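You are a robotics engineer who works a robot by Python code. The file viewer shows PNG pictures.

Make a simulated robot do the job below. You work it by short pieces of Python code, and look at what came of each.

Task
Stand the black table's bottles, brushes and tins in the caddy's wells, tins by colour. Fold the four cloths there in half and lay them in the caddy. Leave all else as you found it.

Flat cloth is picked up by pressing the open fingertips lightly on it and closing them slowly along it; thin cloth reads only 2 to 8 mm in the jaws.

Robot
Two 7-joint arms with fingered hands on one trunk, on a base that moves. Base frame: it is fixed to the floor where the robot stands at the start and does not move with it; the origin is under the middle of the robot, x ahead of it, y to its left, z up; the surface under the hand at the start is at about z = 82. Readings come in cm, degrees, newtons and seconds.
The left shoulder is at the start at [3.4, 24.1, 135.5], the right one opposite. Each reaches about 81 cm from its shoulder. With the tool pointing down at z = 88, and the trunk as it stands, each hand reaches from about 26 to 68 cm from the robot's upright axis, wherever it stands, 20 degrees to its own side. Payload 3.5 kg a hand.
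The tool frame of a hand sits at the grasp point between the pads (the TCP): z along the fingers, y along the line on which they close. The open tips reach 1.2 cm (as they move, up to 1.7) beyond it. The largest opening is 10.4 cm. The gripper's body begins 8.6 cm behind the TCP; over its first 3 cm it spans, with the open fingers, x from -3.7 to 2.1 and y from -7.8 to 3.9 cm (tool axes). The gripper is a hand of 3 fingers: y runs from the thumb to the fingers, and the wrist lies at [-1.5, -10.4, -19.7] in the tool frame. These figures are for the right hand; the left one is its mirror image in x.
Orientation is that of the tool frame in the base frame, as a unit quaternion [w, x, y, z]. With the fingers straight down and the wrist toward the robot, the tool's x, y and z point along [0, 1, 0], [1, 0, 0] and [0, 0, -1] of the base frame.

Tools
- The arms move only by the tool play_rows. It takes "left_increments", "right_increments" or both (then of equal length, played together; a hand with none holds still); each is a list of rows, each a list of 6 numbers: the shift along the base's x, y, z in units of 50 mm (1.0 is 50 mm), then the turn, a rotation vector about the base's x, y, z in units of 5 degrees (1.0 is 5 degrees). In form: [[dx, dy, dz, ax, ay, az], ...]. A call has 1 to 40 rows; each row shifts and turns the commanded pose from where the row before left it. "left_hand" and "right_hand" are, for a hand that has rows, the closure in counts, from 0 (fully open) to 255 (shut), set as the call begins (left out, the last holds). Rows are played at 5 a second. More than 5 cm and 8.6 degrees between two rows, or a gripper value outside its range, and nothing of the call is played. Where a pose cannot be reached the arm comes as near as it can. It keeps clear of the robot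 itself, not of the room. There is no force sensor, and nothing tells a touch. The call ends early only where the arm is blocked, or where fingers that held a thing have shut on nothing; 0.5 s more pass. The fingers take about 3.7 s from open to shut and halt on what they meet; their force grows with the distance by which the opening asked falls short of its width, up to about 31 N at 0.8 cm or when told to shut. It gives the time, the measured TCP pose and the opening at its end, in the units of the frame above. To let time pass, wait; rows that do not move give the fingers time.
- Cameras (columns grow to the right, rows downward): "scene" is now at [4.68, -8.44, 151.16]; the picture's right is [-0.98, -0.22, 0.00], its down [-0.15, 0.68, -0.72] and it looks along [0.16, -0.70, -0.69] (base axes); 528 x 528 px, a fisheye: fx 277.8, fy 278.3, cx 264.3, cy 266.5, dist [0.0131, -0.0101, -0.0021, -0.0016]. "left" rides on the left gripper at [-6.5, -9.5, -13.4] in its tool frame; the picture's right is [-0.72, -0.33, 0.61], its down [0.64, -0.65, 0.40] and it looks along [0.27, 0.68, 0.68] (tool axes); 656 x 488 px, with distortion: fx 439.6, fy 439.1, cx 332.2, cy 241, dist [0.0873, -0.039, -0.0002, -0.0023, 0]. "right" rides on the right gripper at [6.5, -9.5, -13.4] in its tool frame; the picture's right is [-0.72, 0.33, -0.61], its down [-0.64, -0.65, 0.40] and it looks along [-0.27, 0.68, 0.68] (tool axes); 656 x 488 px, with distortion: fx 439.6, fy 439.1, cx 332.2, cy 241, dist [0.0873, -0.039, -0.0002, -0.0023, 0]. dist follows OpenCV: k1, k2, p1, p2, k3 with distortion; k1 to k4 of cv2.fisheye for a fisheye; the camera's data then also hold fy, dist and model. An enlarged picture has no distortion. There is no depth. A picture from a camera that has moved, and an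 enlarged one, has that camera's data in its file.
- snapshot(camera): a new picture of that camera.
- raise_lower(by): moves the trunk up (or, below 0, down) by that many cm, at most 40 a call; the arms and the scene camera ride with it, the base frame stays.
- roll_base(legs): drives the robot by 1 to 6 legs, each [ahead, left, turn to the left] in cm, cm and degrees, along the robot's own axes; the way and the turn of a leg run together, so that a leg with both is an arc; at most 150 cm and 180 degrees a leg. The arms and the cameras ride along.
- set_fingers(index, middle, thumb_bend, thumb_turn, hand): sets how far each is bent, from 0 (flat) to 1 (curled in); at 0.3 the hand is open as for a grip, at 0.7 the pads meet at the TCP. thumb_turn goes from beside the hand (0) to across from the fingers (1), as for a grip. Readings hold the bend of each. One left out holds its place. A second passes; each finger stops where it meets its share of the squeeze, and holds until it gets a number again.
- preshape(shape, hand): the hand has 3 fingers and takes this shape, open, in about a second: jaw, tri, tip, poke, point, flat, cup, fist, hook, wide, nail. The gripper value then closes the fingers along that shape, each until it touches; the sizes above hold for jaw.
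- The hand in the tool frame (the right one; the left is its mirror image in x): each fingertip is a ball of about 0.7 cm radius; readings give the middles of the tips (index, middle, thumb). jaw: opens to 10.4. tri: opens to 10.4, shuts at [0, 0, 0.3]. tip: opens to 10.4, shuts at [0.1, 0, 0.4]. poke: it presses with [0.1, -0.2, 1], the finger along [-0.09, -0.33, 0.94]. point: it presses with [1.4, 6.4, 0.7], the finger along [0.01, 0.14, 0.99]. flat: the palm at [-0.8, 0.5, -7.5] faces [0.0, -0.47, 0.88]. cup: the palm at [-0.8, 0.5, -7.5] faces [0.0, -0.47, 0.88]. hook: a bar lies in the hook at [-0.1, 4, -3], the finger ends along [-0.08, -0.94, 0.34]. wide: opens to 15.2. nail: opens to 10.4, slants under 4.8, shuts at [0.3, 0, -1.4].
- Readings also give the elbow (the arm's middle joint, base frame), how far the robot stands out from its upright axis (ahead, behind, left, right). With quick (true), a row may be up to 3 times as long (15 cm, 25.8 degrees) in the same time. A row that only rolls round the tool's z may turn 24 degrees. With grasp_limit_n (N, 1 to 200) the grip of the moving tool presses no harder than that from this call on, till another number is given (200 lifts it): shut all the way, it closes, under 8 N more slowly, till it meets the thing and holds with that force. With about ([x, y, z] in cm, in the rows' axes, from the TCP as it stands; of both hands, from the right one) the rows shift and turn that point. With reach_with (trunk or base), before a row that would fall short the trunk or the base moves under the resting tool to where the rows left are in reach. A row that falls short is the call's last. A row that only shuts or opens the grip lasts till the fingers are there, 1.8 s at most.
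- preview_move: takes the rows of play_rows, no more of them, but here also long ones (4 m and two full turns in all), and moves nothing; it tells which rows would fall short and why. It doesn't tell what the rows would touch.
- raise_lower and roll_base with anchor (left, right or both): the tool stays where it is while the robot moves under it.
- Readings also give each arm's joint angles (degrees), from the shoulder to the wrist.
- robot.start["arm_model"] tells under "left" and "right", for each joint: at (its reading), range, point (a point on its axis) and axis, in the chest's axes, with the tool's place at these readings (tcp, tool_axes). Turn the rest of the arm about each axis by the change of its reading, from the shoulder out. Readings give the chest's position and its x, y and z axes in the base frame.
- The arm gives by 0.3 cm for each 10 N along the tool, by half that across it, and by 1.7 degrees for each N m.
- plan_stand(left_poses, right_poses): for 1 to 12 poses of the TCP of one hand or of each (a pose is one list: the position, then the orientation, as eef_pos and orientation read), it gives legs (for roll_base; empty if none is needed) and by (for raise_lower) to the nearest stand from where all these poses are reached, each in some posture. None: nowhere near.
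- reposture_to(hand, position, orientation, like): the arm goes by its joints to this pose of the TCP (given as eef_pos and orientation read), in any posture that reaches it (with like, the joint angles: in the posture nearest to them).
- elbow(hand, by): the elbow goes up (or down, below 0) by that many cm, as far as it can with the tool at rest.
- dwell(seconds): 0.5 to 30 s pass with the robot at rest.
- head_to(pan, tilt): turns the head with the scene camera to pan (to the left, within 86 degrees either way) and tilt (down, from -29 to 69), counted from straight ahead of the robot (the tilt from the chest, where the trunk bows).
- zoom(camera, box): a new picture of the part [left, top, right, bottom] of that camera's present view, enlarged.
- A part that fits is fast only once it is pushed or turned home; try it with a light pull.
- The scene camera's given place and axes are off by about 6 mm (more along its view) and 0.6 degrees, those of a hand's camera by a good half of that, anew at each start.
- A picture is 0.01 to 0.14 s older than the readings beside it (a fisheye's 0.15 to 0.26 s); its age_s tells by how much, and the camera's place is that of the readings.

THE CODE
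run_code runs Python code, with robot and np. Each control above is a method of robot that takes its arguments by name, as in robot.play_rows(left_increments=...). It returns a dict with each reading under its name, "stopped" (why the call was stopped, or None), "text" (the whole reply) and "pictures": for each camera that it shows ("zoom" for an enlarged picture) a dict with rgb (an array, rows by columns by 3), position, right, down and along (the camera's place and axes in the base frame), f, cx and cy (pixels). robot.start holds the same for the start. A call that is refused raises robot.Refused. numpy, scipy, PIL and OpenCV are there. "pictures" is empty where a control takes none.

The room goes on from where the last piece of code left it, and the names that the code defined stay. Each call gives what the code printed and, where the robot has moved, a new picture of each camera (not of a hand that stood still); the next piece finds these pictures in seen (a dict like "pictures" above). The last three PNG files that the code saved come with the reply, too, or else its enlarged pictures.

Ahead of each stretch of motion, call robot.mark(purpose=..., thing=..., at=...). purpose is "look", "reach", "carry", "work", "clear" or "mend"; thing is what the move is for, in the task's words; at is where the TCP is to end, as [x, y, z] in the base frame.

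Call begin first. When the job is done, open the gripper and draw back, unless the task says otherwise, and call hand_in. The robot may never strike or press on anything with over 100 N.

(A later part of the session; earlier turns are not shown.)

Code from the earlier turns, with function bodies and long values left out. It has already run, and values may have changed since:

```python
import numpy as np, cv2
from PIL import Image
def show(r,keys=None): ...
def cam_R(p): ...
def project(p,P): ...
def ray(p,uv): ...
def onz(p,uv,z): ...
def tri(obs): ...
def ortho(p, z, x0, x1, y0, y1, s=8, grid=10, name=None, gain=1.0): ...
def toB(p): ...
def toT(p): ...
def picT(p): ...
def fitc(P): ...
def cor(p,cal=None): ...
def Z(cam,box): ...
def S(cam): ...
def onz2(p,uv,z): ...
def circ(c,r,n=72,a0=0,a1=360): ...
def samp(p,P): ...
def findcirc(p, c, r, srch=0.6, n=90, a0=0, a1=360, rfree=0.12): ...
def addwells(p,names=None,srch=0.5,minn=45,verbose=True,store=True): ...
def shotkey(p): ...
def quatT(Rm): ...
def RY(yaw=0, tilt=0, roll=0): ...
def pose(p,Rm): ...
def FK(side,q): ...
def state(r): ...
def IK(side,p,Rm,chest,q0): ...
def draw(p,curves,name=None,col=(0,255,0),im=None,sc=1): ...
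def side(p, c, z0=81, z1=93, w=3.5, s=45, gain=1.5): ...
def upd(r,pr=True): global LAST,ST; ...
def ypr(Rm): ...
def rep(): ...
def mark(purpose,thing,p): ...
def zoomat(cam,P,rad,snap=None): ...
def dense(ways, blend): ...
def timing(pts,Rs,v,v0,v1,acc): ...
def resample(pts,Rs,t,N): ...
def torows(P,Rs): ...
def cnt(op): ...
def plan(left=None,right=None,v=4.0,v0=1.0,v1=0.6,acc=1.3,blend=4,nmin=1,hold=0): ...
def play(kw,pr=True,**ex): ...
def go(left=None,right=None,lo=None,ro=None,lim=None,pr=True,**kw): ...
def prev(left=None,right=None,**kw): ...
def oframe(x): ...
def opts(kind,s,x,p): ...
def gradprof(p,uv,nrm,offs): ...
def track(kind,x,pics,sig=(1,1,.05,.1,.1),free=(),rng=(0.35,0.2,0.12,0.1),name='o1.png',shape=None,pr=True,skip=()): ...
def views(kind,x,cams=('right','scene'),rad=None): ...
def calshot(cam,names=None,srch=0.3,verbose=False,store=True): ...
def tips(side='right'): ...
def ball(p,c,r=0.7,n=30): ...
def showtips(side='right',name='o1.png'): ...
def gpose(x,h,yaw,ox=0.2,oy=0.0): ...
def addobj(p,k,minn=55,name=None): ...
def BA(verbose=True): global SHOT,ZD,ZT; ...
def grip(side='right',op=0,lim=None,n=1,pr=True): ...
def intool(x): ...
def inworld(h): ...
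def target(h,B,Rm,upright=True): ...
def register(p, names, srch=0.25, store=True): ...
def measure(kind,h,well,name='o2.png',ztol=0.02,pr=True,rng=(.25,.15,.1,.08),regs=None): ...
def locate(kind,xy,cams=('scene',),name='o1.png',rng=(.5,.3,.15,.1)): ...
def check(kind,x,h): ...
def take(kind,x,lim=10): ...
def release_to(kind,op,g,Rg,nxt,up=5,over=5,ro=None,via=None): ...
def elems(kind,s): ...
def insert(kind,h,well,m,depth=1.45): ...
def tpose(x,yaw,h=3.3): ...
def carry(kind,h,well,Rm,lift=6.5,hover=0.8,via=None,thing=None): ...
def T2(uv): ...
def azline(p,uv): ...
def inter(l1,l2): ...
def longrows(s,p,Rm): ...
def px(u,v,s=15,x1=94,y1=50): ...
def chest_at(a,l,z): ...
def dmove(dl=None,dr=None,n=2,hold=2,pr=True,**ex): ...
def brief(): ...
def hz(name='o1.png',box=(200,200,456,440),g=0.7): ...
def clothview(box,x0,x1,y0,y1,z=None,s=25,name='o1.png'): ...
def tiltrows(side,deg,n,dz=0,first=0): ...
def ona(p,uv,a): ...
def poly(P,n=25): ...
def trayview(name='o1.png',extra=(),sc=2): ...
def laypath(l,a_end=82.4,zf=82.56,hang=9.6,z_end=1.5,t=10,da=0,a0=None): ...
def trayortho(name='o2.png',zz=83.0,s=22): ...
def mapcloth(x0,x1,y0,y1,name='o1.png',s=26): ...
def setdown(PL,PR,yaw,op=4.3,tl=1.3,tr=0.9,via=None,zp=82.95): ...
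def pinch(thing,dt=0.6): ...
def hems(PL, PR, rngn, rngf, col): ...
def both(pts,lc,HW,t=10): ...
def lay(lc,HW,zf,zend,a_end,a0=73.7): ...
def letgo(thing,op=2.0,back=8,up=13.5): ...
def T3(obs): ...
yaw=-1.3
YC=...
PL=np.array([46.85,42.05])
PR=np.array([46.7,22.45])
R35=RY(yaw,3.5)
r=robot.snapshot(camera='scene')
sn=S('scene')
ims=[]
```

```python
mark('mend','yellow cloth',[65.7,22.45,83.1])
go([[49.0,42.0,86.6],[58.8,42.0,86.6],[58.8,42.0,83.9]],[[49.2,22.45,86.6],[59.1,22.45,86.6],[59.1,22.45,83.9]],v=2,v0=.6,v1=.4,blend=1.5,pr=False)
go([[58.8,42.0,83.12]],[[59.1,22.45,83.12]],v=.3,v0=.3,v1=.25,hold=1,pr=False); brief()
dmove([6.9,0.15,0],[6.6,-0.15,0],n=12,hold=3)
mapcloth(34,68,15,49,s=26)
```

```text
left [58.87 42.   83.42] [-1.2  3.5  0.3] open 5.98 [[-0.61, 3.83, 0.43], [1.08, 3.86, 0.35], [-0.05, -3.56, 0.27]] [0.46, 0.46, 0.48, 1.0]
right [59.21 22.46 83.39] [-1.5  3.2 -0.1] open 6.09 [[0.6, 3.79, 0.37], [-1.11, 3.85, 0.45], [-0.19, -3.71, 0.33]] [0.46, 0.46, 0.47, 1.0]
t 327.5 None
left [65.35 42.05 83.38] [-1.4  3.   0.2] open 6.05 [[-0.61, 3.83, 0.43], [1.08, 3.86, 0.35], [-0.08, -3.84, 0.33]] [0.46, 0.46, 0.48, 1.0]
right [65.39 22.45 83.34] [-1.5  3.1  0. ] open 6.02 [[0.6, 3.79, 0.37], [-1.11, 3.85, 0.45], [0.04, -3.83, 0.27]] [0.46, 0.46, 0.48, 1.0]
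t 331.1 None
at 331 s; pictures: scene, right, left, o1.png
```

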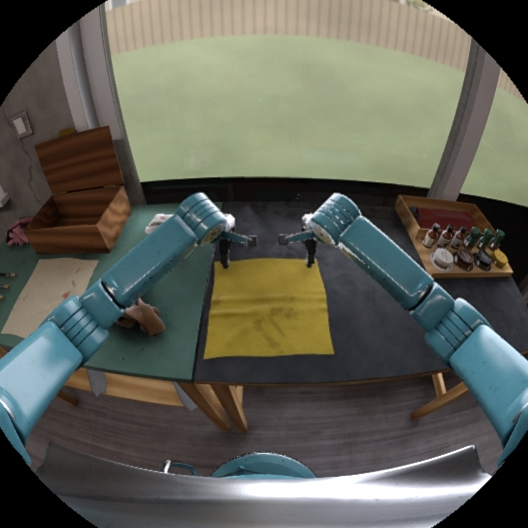

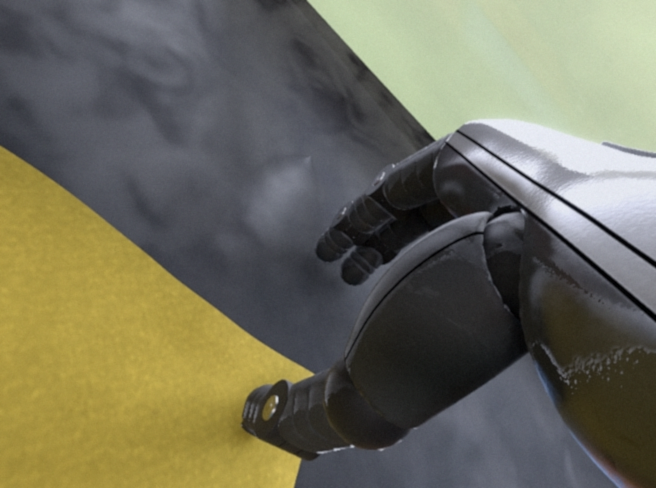

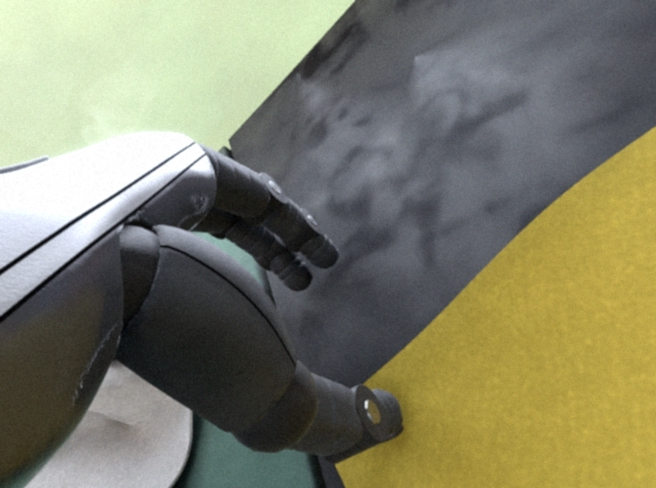

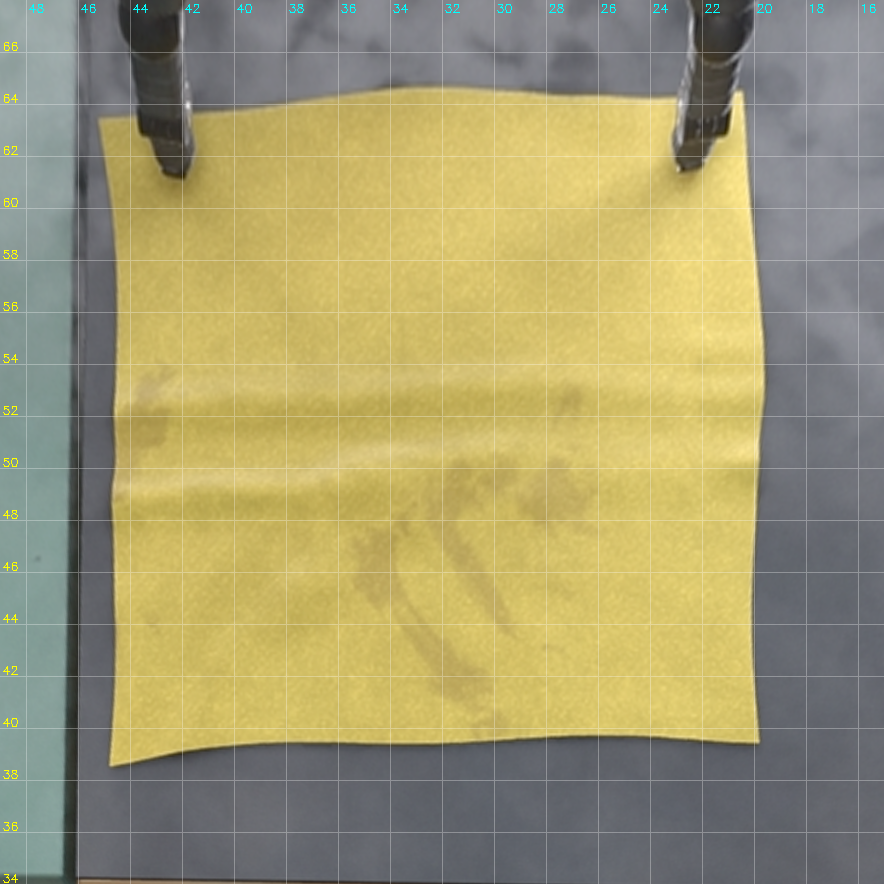

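```python
mark('work','yellow cloth',[56.6,22.45,83.1])
go([[65.0,42.05,85.0],[53.3,42.0,85.0],[53.3,42.0,83.9]],[[65.0,22.45,85.0],[54.4,22.4,85.0],[54.4,22.4,83.9]],v=2.2,v0=.6,v1=.4,blend=1.0,pr=False)
go([[53.3,42.0,83.15]],[[54.4,22.4,83.15]],v=.3,v0=.3,v1=.25,hold=1,pr=False); brief()
hz('o2.png',box=(200,160,560,480),g=0.9)
dmove([2.5,0,0],[2.1,0,0],n=7,hold=4)
h5=hems(np.array([52,42.]),np.array([52,22.4]),(37,46),(58,67),YC)
mapcloth(34,68,15,49,s=24)
hz('o3.png',box=(200,160,560,480),g=0.9)
```

```text
left [53.37 41.99 83.39] [-1.4  3.4  0.2] open 6.09 [[-0.61, 3.83, 0.43], [1.08, 3.86, 0.35], [0.08, -3.86, 0.29]] [0.46, 0.46, 0.48, 1.0]
right [54.5  22.4  83.37] [-1.5  3.4 -0.1] open 6.09 [[0.6, 3.79, 0.37], [-1.11, 3.85, 0.45], [0.06, -3.86, 0.3]] [0.46, 0.46, 0.48, 1.0]
t 334.2 None
left [55.57 41.86 83.4 ] [-1.4  3.1  0.3] open 6.09 [[-0.61, 3.83, 0.43], [1.08, 3.86, 0.35], [-0.09, -3.81, 0.3]] [0.46, 0.46, 0.47, 0.99]
right [56.37 22.46 83.43] [-1.5  3.2  0. ] open 6.37 [[0.6, 3.79, 0.37], [-1.11, 3.85, 0.45], [0.04, -3.83, 0.38]] [0.46, 0.46, 0.45, 0.99]
t 336.9 None
hems {'left': [41.12, 63.8], 'right': [41.32, 64.2]}
at 337 s; pictures: scene, right, left, o2.png, o1.png, o3.png
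```

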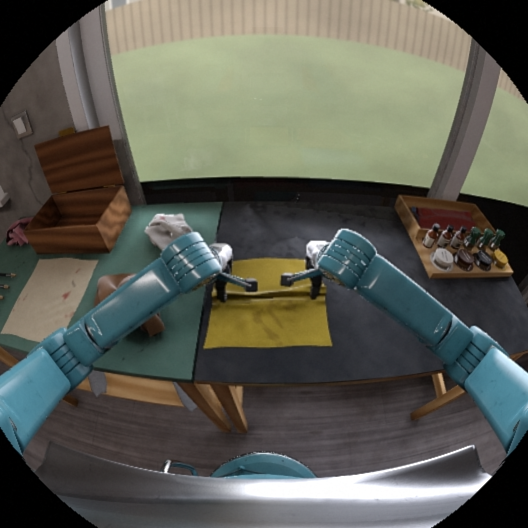

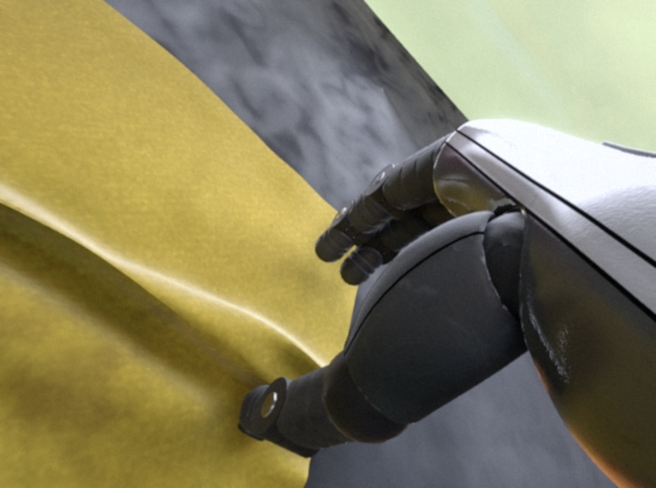

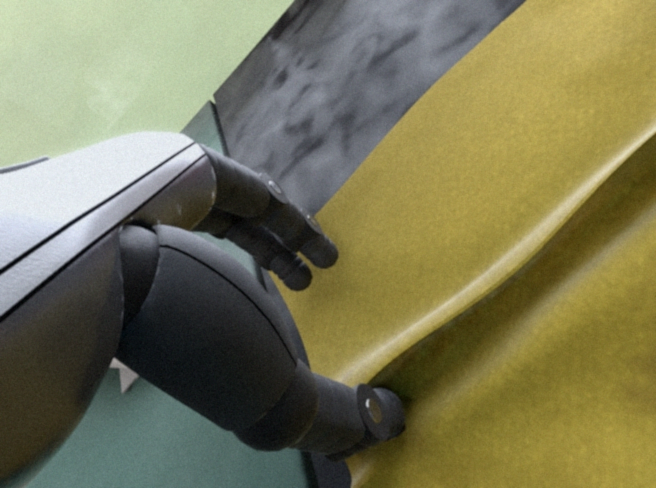

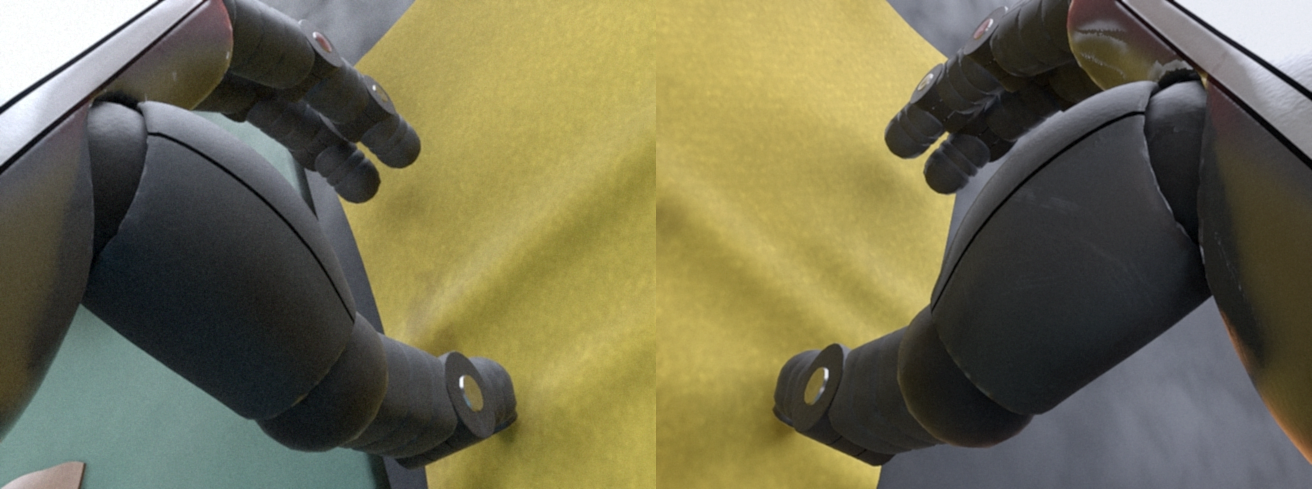

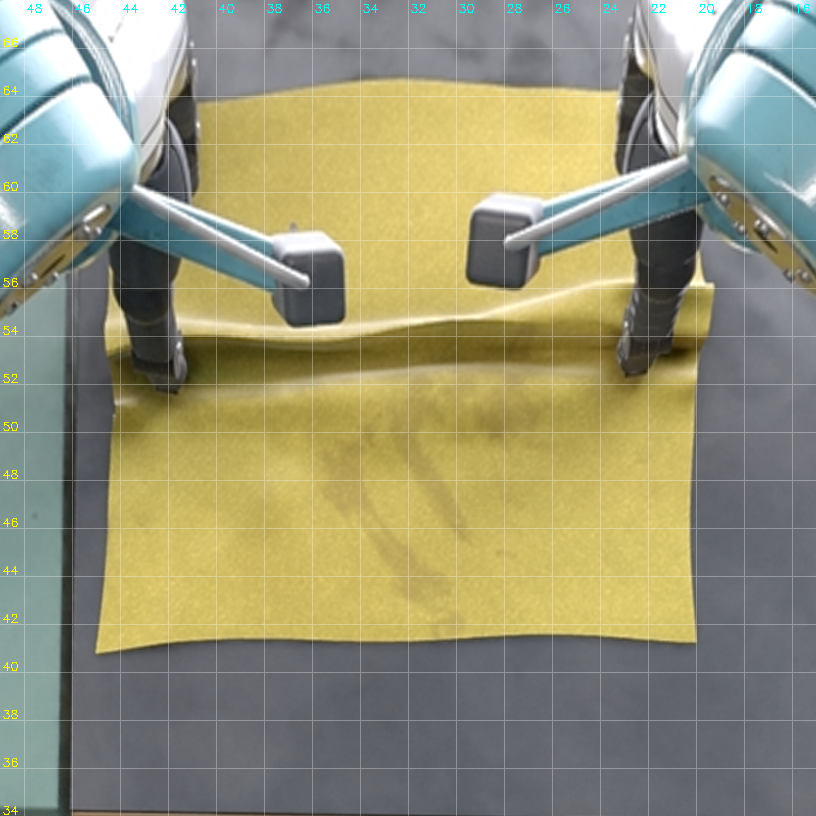

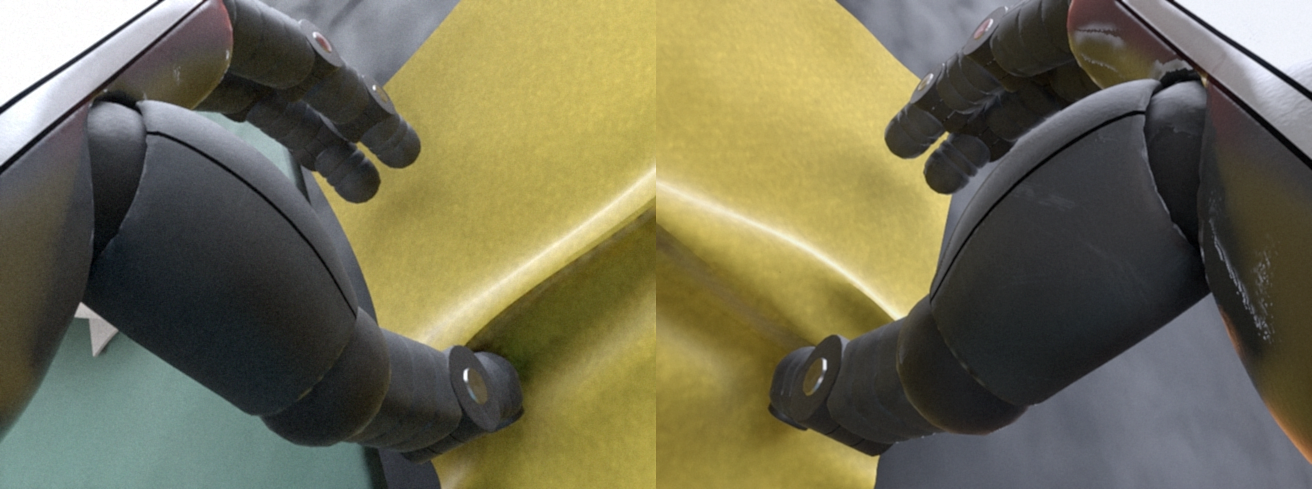

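```python
dmove([-1.45,0,0],[-1.05,0,0],n=6,hold=3,left_hand=cnt(2.4),right_hand=cnt(2.4),grasp_limit_n=12)
h5=hems(np.array([52,42.]),np.array([52,22.4]),(37,46),(58,67),YC)
mapcloth(34,68,15,49,s=24)
hz('o3.png',box=(200,200,500,440),g=0.9)
```

```text
left [54.47 41.9  83.35] [-1.2  3.8  0.2] open 2.24 [[-0.63, 1.92, 0.41], [1.12, 1.9, 0.41], [-0.06, -1.79, 0.26]] [0.61, 0.61, 0.62, 1.0]
right [55.51 22.39 83.35] [-1.5  3.4 -0.1] open 2.24 [[0.61, 1.84, 0.4], [-1.09, 1.94, 0.32], [-0.07, -1.91, 0.28]] [0.6, 0.62, 0.62, 1.0]
t 339.3 None
hems {'left': [42.4, 63.84], 'right': [42.88, 64.24]}
at 339 s; pictures: scene, right, left, o1.png, o3.png
```

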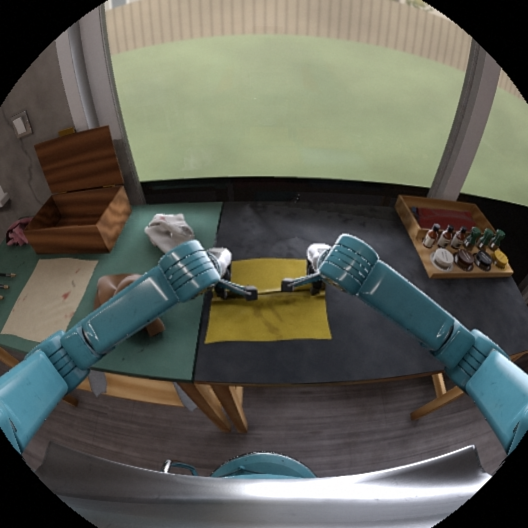

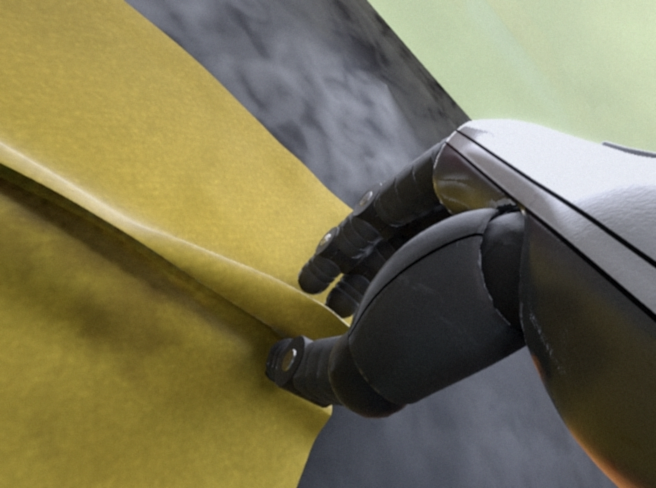

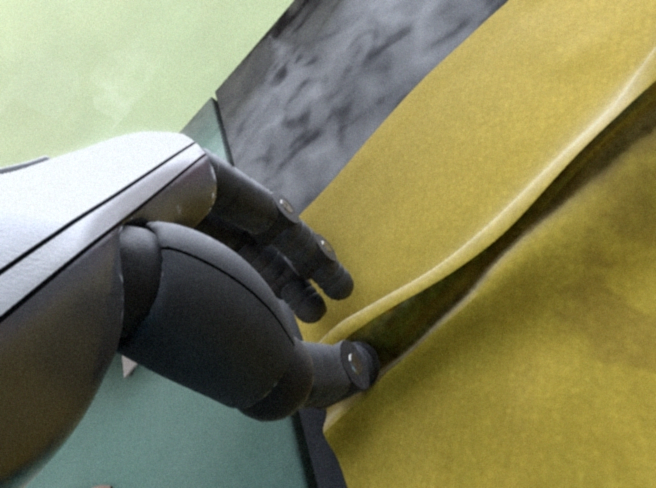

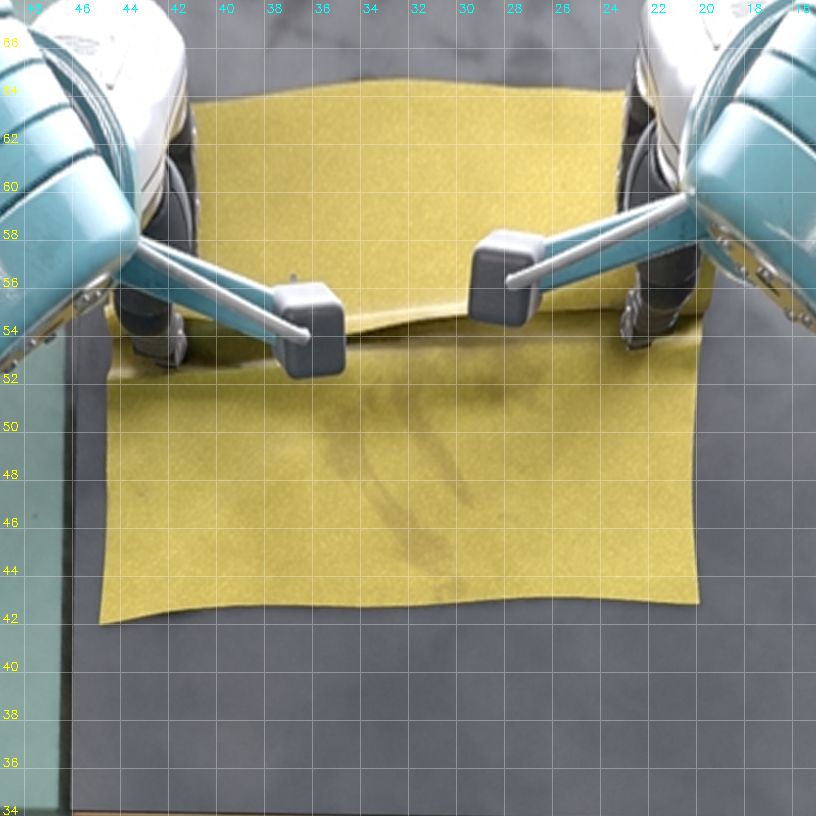

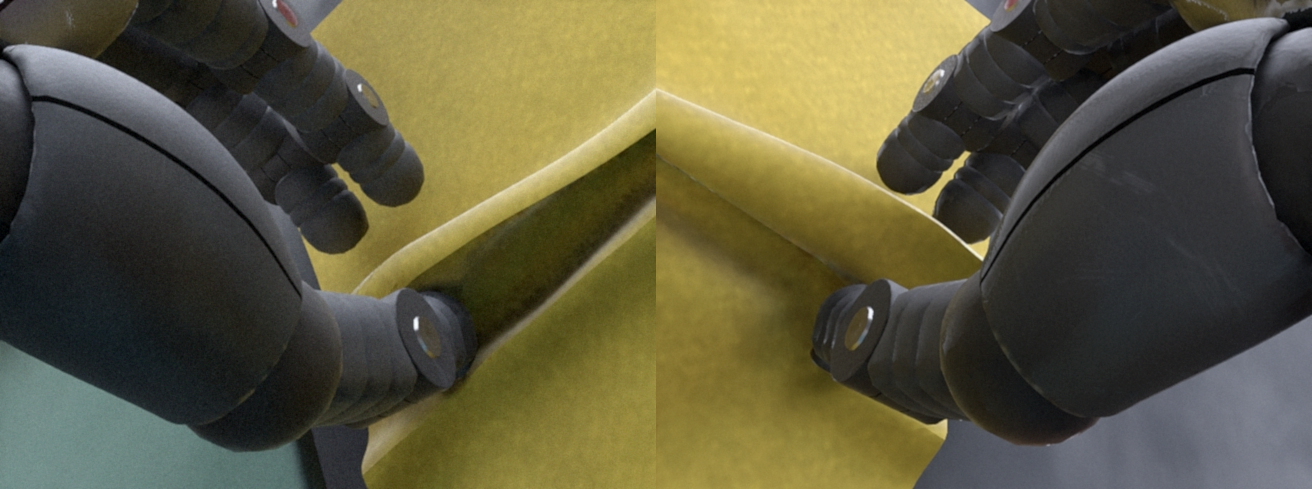

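```python
dmove([-0.8,0,0.1],[-0.55,0,0.1],n=3,hold=4,left_hand=255,right_hand=255,grasp_limit_n=12)
hz('o2.png',box=(200,200,500,440),g=0.9)
h5=hems(np.array([52,42.]),np.array([52,22.4]),(37,46),(58,67),YC)
```

```text
left [53.49 41.88 83.32] [-1.4  3.5  0.3] open 0.0 [[-0.79, 0.35, 0.41], [1.11, 0.3, 0.43], [0.03, -0.74, 0.35]] [0.69, 0.71, 0.7, 1.0]
right [54.89 22.42 83.36] [-1.5  3.4 -0.1] open 0.0 [[0.76, 0.17, 0.38], [-1.02, 0.12, 0.35], [0.04, -0.9, 0.44]] [0.7, 0.72, 0.7, 1.0]
t 341.2 None
hems {'left': [42.4, 62.64], 'right': [42.92, 63.08]}
at 341 s; pictures: scene, right, left, o2.png
```

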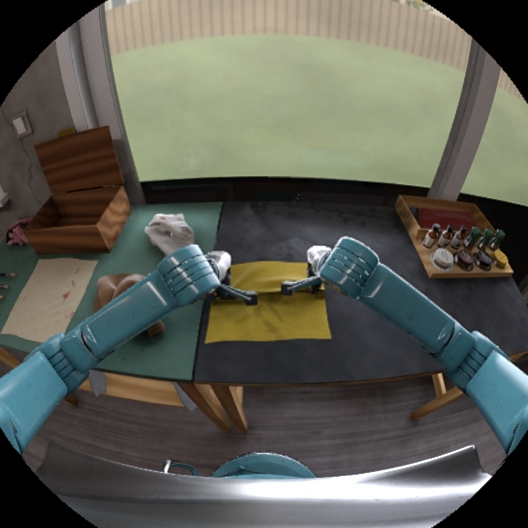

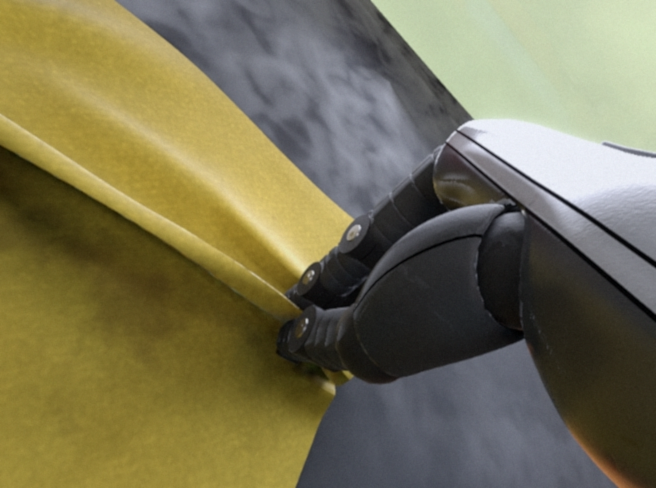

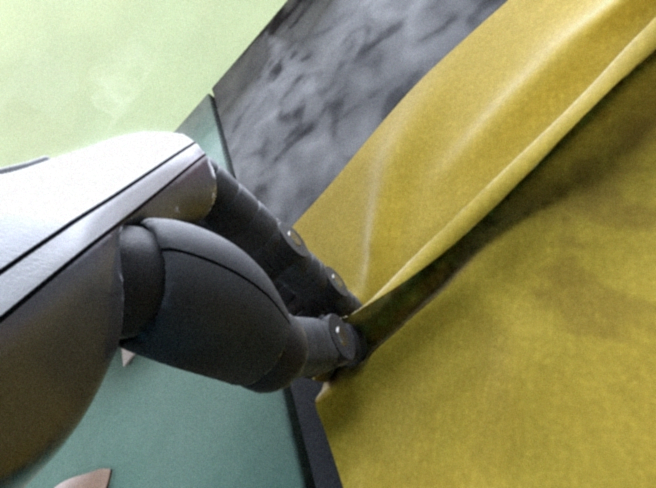

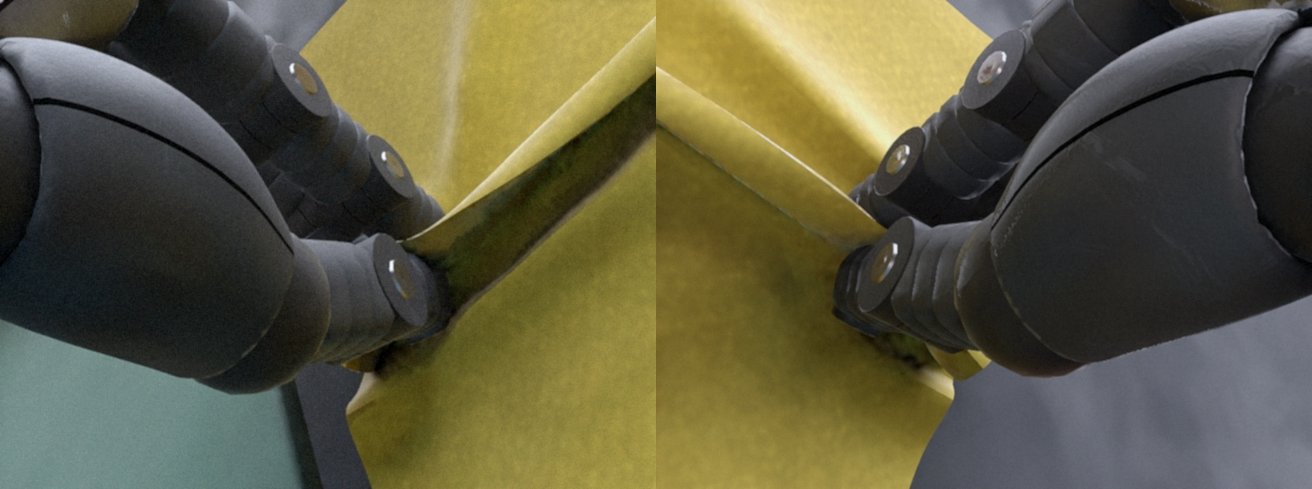

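```python
dmove([0,0,2.6],[0,0,2.6],n=5,hold=2,left_hand=255,right_hand=255)
h6=hems(np.array([52,42.]),np.array([52,22.4]),(37,48),(57,67),YC)
mapcloth(34,68,15,49,s=24)
hz('o3.png',box=(160,160,540,460),g=0.9)
```

```text
left [53.54 41.85 85.81] [-1.4  3.5  0.3] open 0.0 [[-0.65, 0.31, 0.4], [1.11, 0.28, 0.53], [0.12, -0.82, 0.34]] [0.69, 0.71, 0.7, 1.0]
right [54.96 22.36 85.84] [-1.5  3.5 -0.1] open 0.0 [[0.37, 0.35, 0.43], [-1.25, 0.06, 0.26], [-0.1, -0.77, 0.41]] [0.69, 0.72, 0.7, 1.0]
t 343.1 None
hems {'left': [42.48, 62.28], 'right': [43.44, 62.36]}
at 343 s; pictures: scene, right, left, o1.png, o3.png
```

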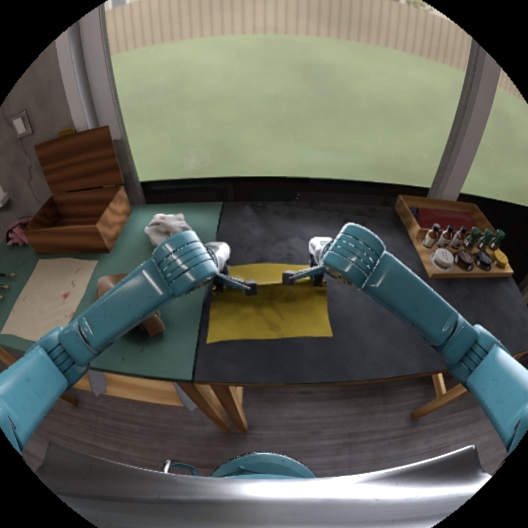

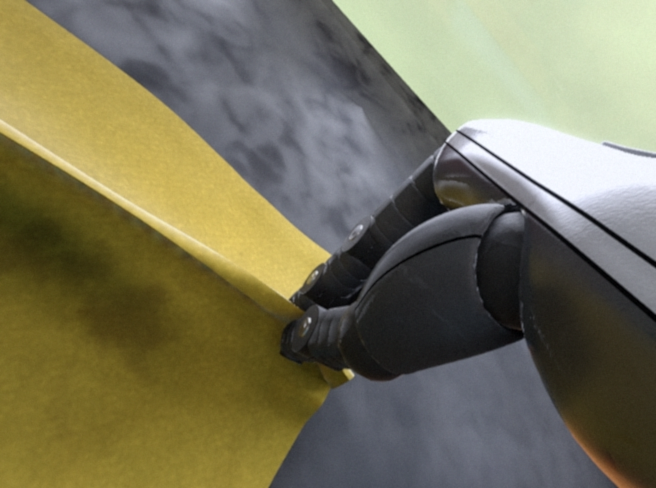

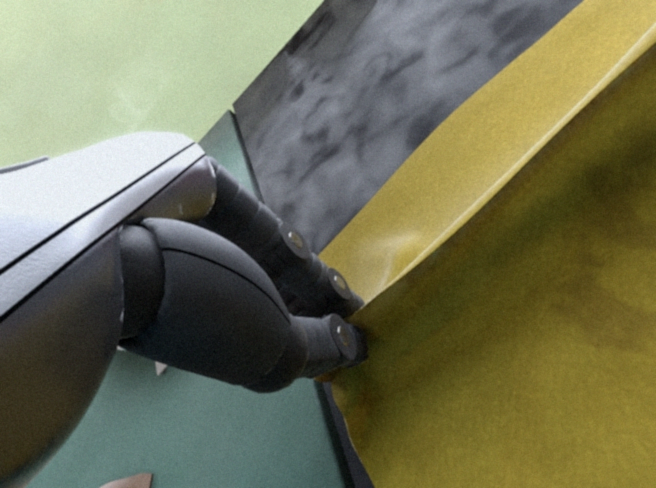

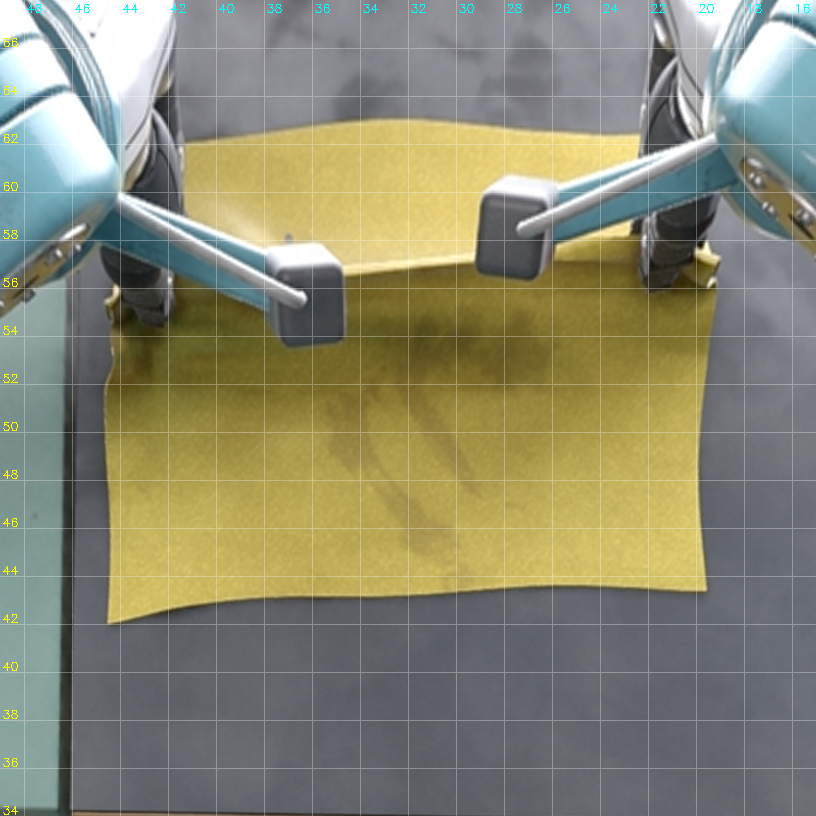

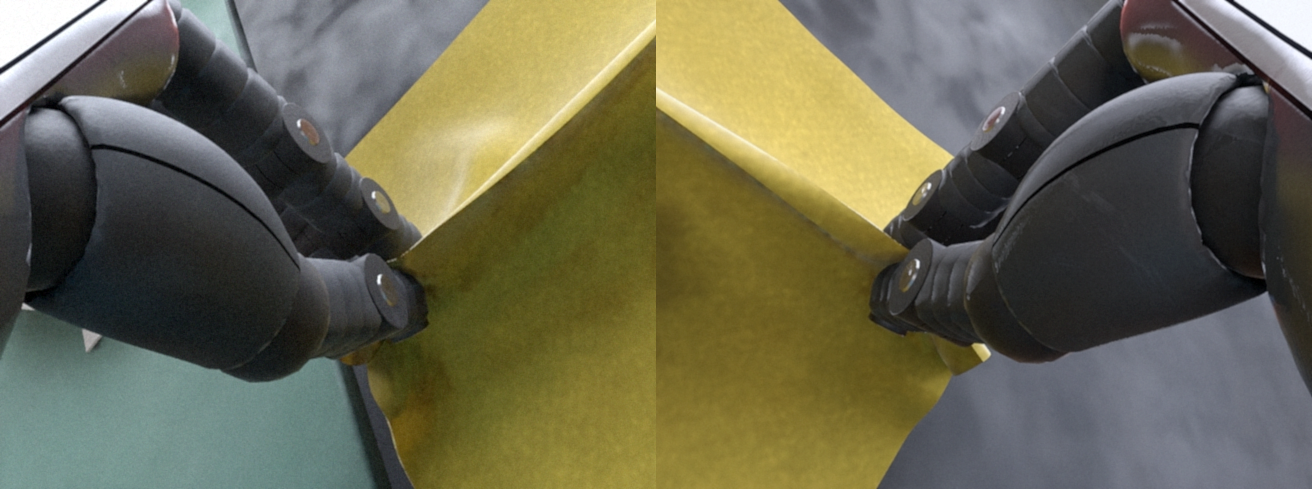

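```python
HW=9.77; lc=33.0
L=[([53.8,41.9,93],RY(yaw,6)),([57,42.2,100],RY(-1,8)),([66.5,lc+HW,104.5],RY(-0.7,10))]
Rr=[([54.8,22.38,93],RY(yaw,6)),([57.5,22.67,100],RY(-1,8)),([66.4,lc-HW,104.5],RY(-0.7,10))]
kw=plan(L,Rr,v=2,v0=.7,blend=3,hold=3); t=robot.preview_move(**kw)['text']; print(t[:300])
if 'short' not in t:
    mark('work','yellow cloth',[66.4,lc-HW,104.5])
    play(kw,left_hand=255,right_hand=255); brief()
    sn=S('scene'); zs=cor(zoomat('scene',[[66,lc+16,105],[66,lc-16,105],[66,lc+16,87],[66,lc-16,87]],1,sn))
    Image.fromarray((255*(zs['rgb']/255.)**0.8).astype(np.uint8)).resize((1056,1056),Image.BICUBIC).save('o1.png')
```

```text
every row is in reach
left fingertips at the last pose, as now bent (base frame): [[41.8, -61.0, 104.1], [42.4, -59.4, 104.0], [41.0, -59.9, 104.1]]
right fingertips at the last pose, as now bent (base frame): [[35.2, -78.4, 104.2], [34.4, -79.8, 104.2], [34.0, -78.4, 104.0]]
t 346.6 stopped: None
  left [ 66.54  42.78 104.51] [-0.8  9.9  0. ] open 0.0 elbow [ 38.  62. 106.] [76.6, 12.9, -42.9, 89.3, 23.2, -95.4, 41.3]
  right [ 66.4   23.18 104.53] [-0.8  9.7 -0.2] open 0.0 elbow [ 38.   4. 107.] [77.9, 14.5, -45.0, 89.4, 24.9, -95.4, 43.4]
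  chest [  7.82  33.56 116.26] pitch 9.5 base [ 1.9 33.5] -20.6 out [68.0, 24.0, 36.0, 37.0]
left [ 66.54  42.78 104.51] [-0.8  9.9  0. ] open 0.0 [[-0.65, 0.31, 0.4], [1.11, 0.28, 0.53], [0.12, -0.82, 0.34]] [0.69, 0.71, 0.7, 1.0]
right [ 66.4   23.18 104.53] [-0.8  9.7 -0.2] open 0.0 [[0.37, 0.35, 0.43], [-1.25, 0.06, 0.26], [-0.1, -0.77, 0.41]] [0.69, 0.72, 0.7, 1.0]
t 346.6 None
at 347 s; pictures: scene, right, left, o1.png
```

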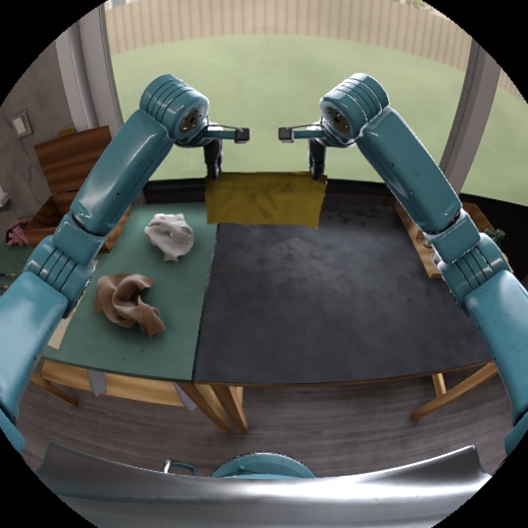

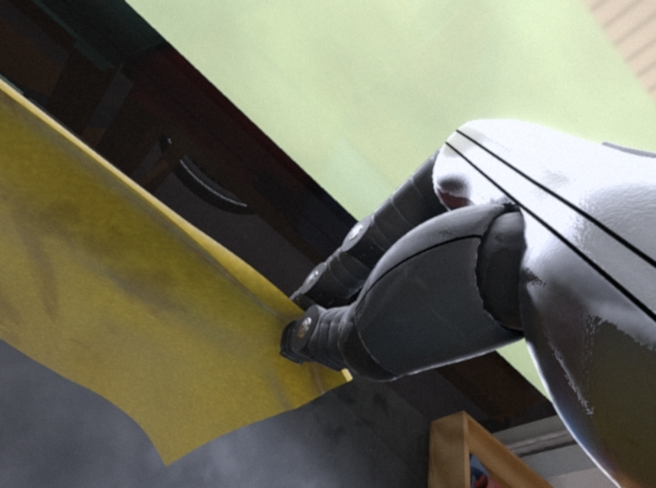

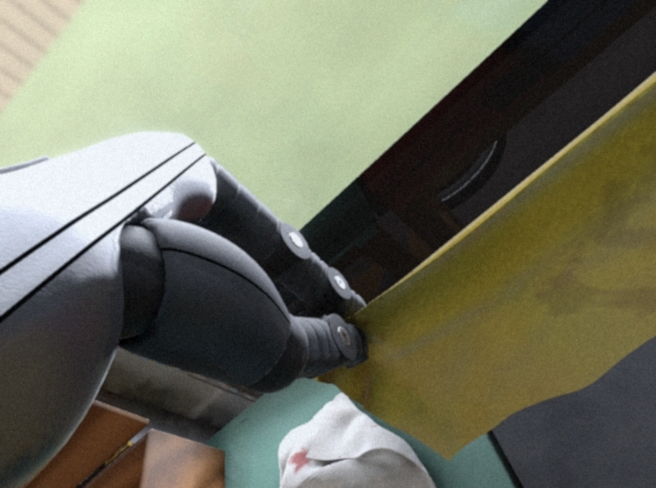

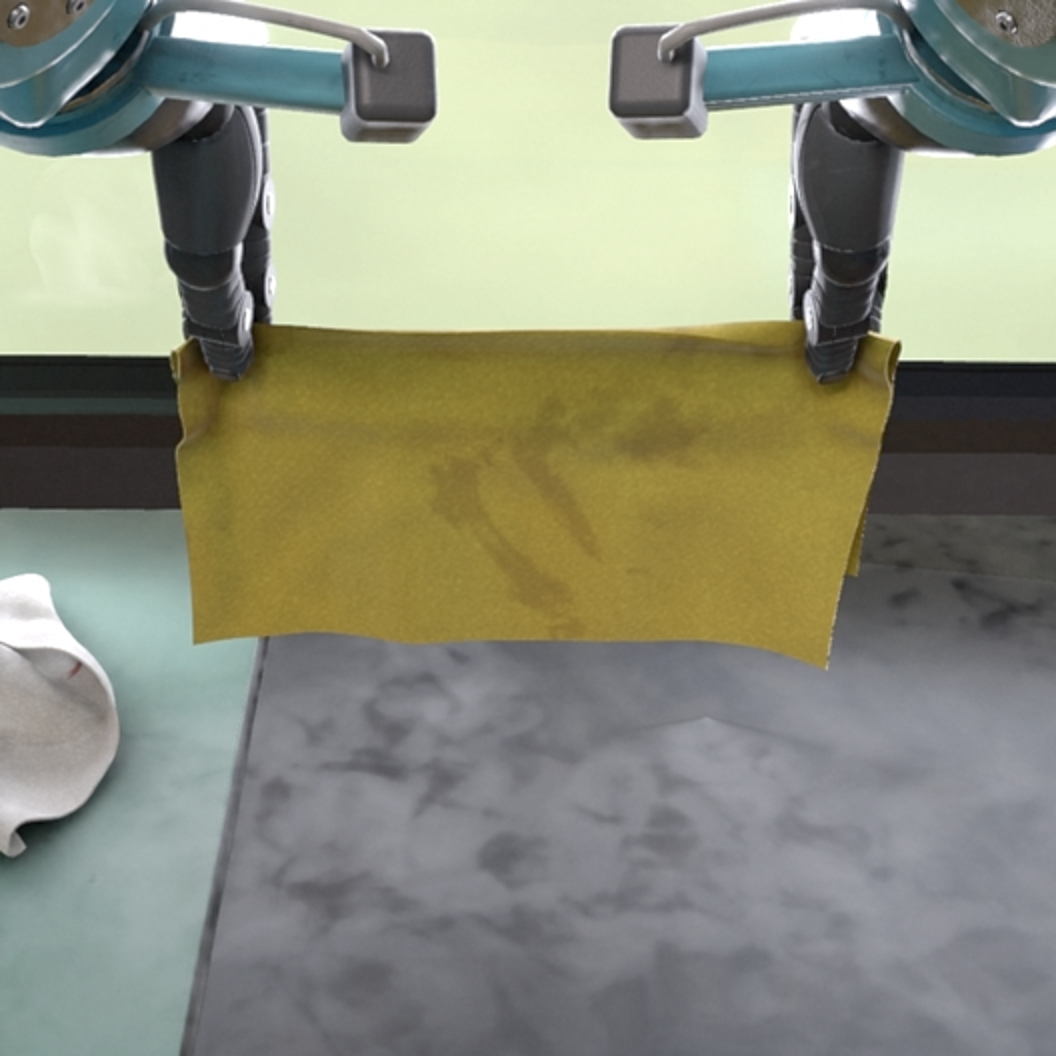

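```python
cl,cr=cor(S('left')),cor(S('right'))
print('left near',tri([(zs,(194/2,643/2)),(cl,(449,459))]))
print('right near',tri([(zs,(828/2,668/2)),(cr,(167,465))]))
for a in (64,65,66,67): print(a,ona(zs,[(858/2,575/2),(500/2,641/2),(172/2,345/2),(900/2,341/2),(500/2,331/2)],a))
zr=Z('scene',[296,165,340,235]); zl=Z('scene',[192,165,236,235])
Image.fromarray(np.hstack([(255*(q['rgb']/255.)**0.7).astype(np.uint8) for q in (zl,zr)])).save('o1.png')
hz('o3.png',box=(240,260,460,480),g=0.6)
```

```text
left near (array([66.28, 46.01, 91.44]), [0.05, 0.05])
right near (array([64.75, 21.42, 91.41]), [0.01, 0.01])
64 [[ 64.   21.2  96.4]
 [ 64.   34.   93.4]
 [ 64.   44.2 105.3]
 [ 64.   21.3 105.5]
 [ 64.   33.9 105.8]]
65 [[ 65.   20.9  95.6]
 [ 65.   34.   92.6]
 [ 65.   44.4 104.8]
 [ 65.   21.1 104.9]
 [ 65.   33.9 105.3]]
66 [[ 66.   20.6  94.9]
 [ 66.   34.   91.7]
 [ 66.   44.7 104.2]
 [ 66.   20.8 104.3]
 [ 66.   33.9 104.7]]
67 [[ 67.   20.4  94.1]
 [ 67.   34.   90.9]
 [ 67.   44.9 103.6]
 [ 67.   20.5 103.8]
 [ 67.   33.9 104.1]]
at 348 s; pictures: o1.png, o3.png
```

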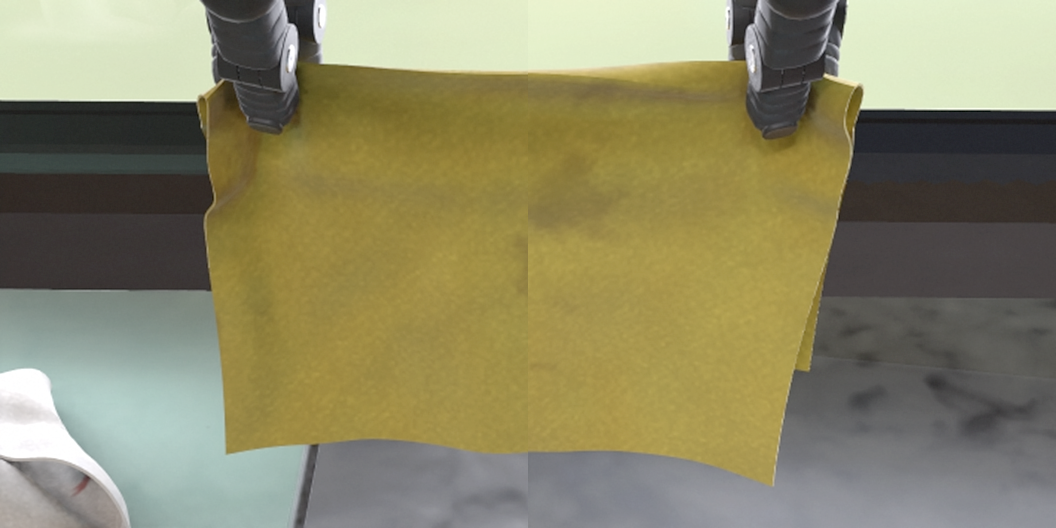

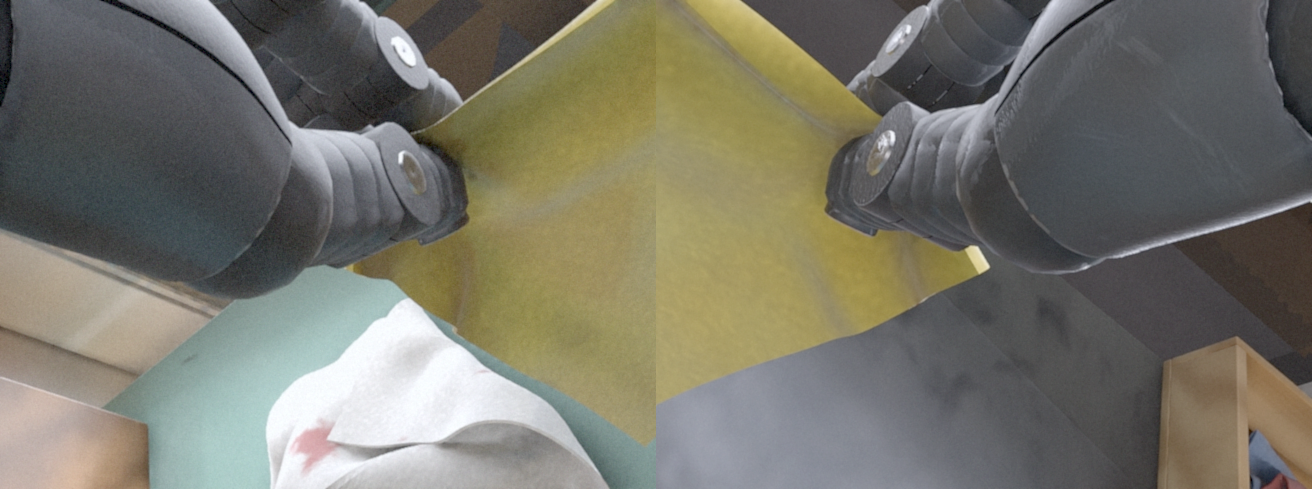

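```python
mark('carry','yellow cloth',[74.3,-36.3,104.5])
r=robot.roll_base(legs=[[8.0,-20,0],[0,-39.4,0]]); upd(r); brief()
z=trayview('o1.png')
```

```text
t 351.5 stopped: None
  left [ 74.23 -16.27 104.5 ] [-0.5 10.   0.1] open 0.0 elbow [ 46.   3. 106.] [76.5, 13.0, -42.9, 89.3, 23.2, -95.4, 41.3]
  right [ 74.2  -35.84 104.51] [-0.4  9.7 -0.3] open 0.0 elbow [ 46. -55. 107.] [77.9, 14.4, -45.1, 89.4, 24.9, -95.4, 43.4]
  chest [ 15.58 -25.87 116.26] pitch 9.5 base [  9.8 -25.6] -20.5 out [68.0, 24.0, 36.0, 37.0]
left [ 74.23 -16.27 104.5 ] [-0.5 10.   0.1] open 0.0 [[-0.65, 0.31, 0.4], [1.11, 0.28, 0.53], [0.12, -0.82, 0.34]] [0.69, 0.71, 0.7, 1.0]
right [ 74.2  -35.84 104.51] [-0.4  9.7 -0.3] open 0.0 [[0.37, 0.19, 0.38], [-1.25, 0.06, 0.26], [-0.1, -0.77, 0.41]] [0.7, 0.72, 0.7, 1.0]
t 351.5 None
at 352 s; pictures: scene, right, left, o1.png
```

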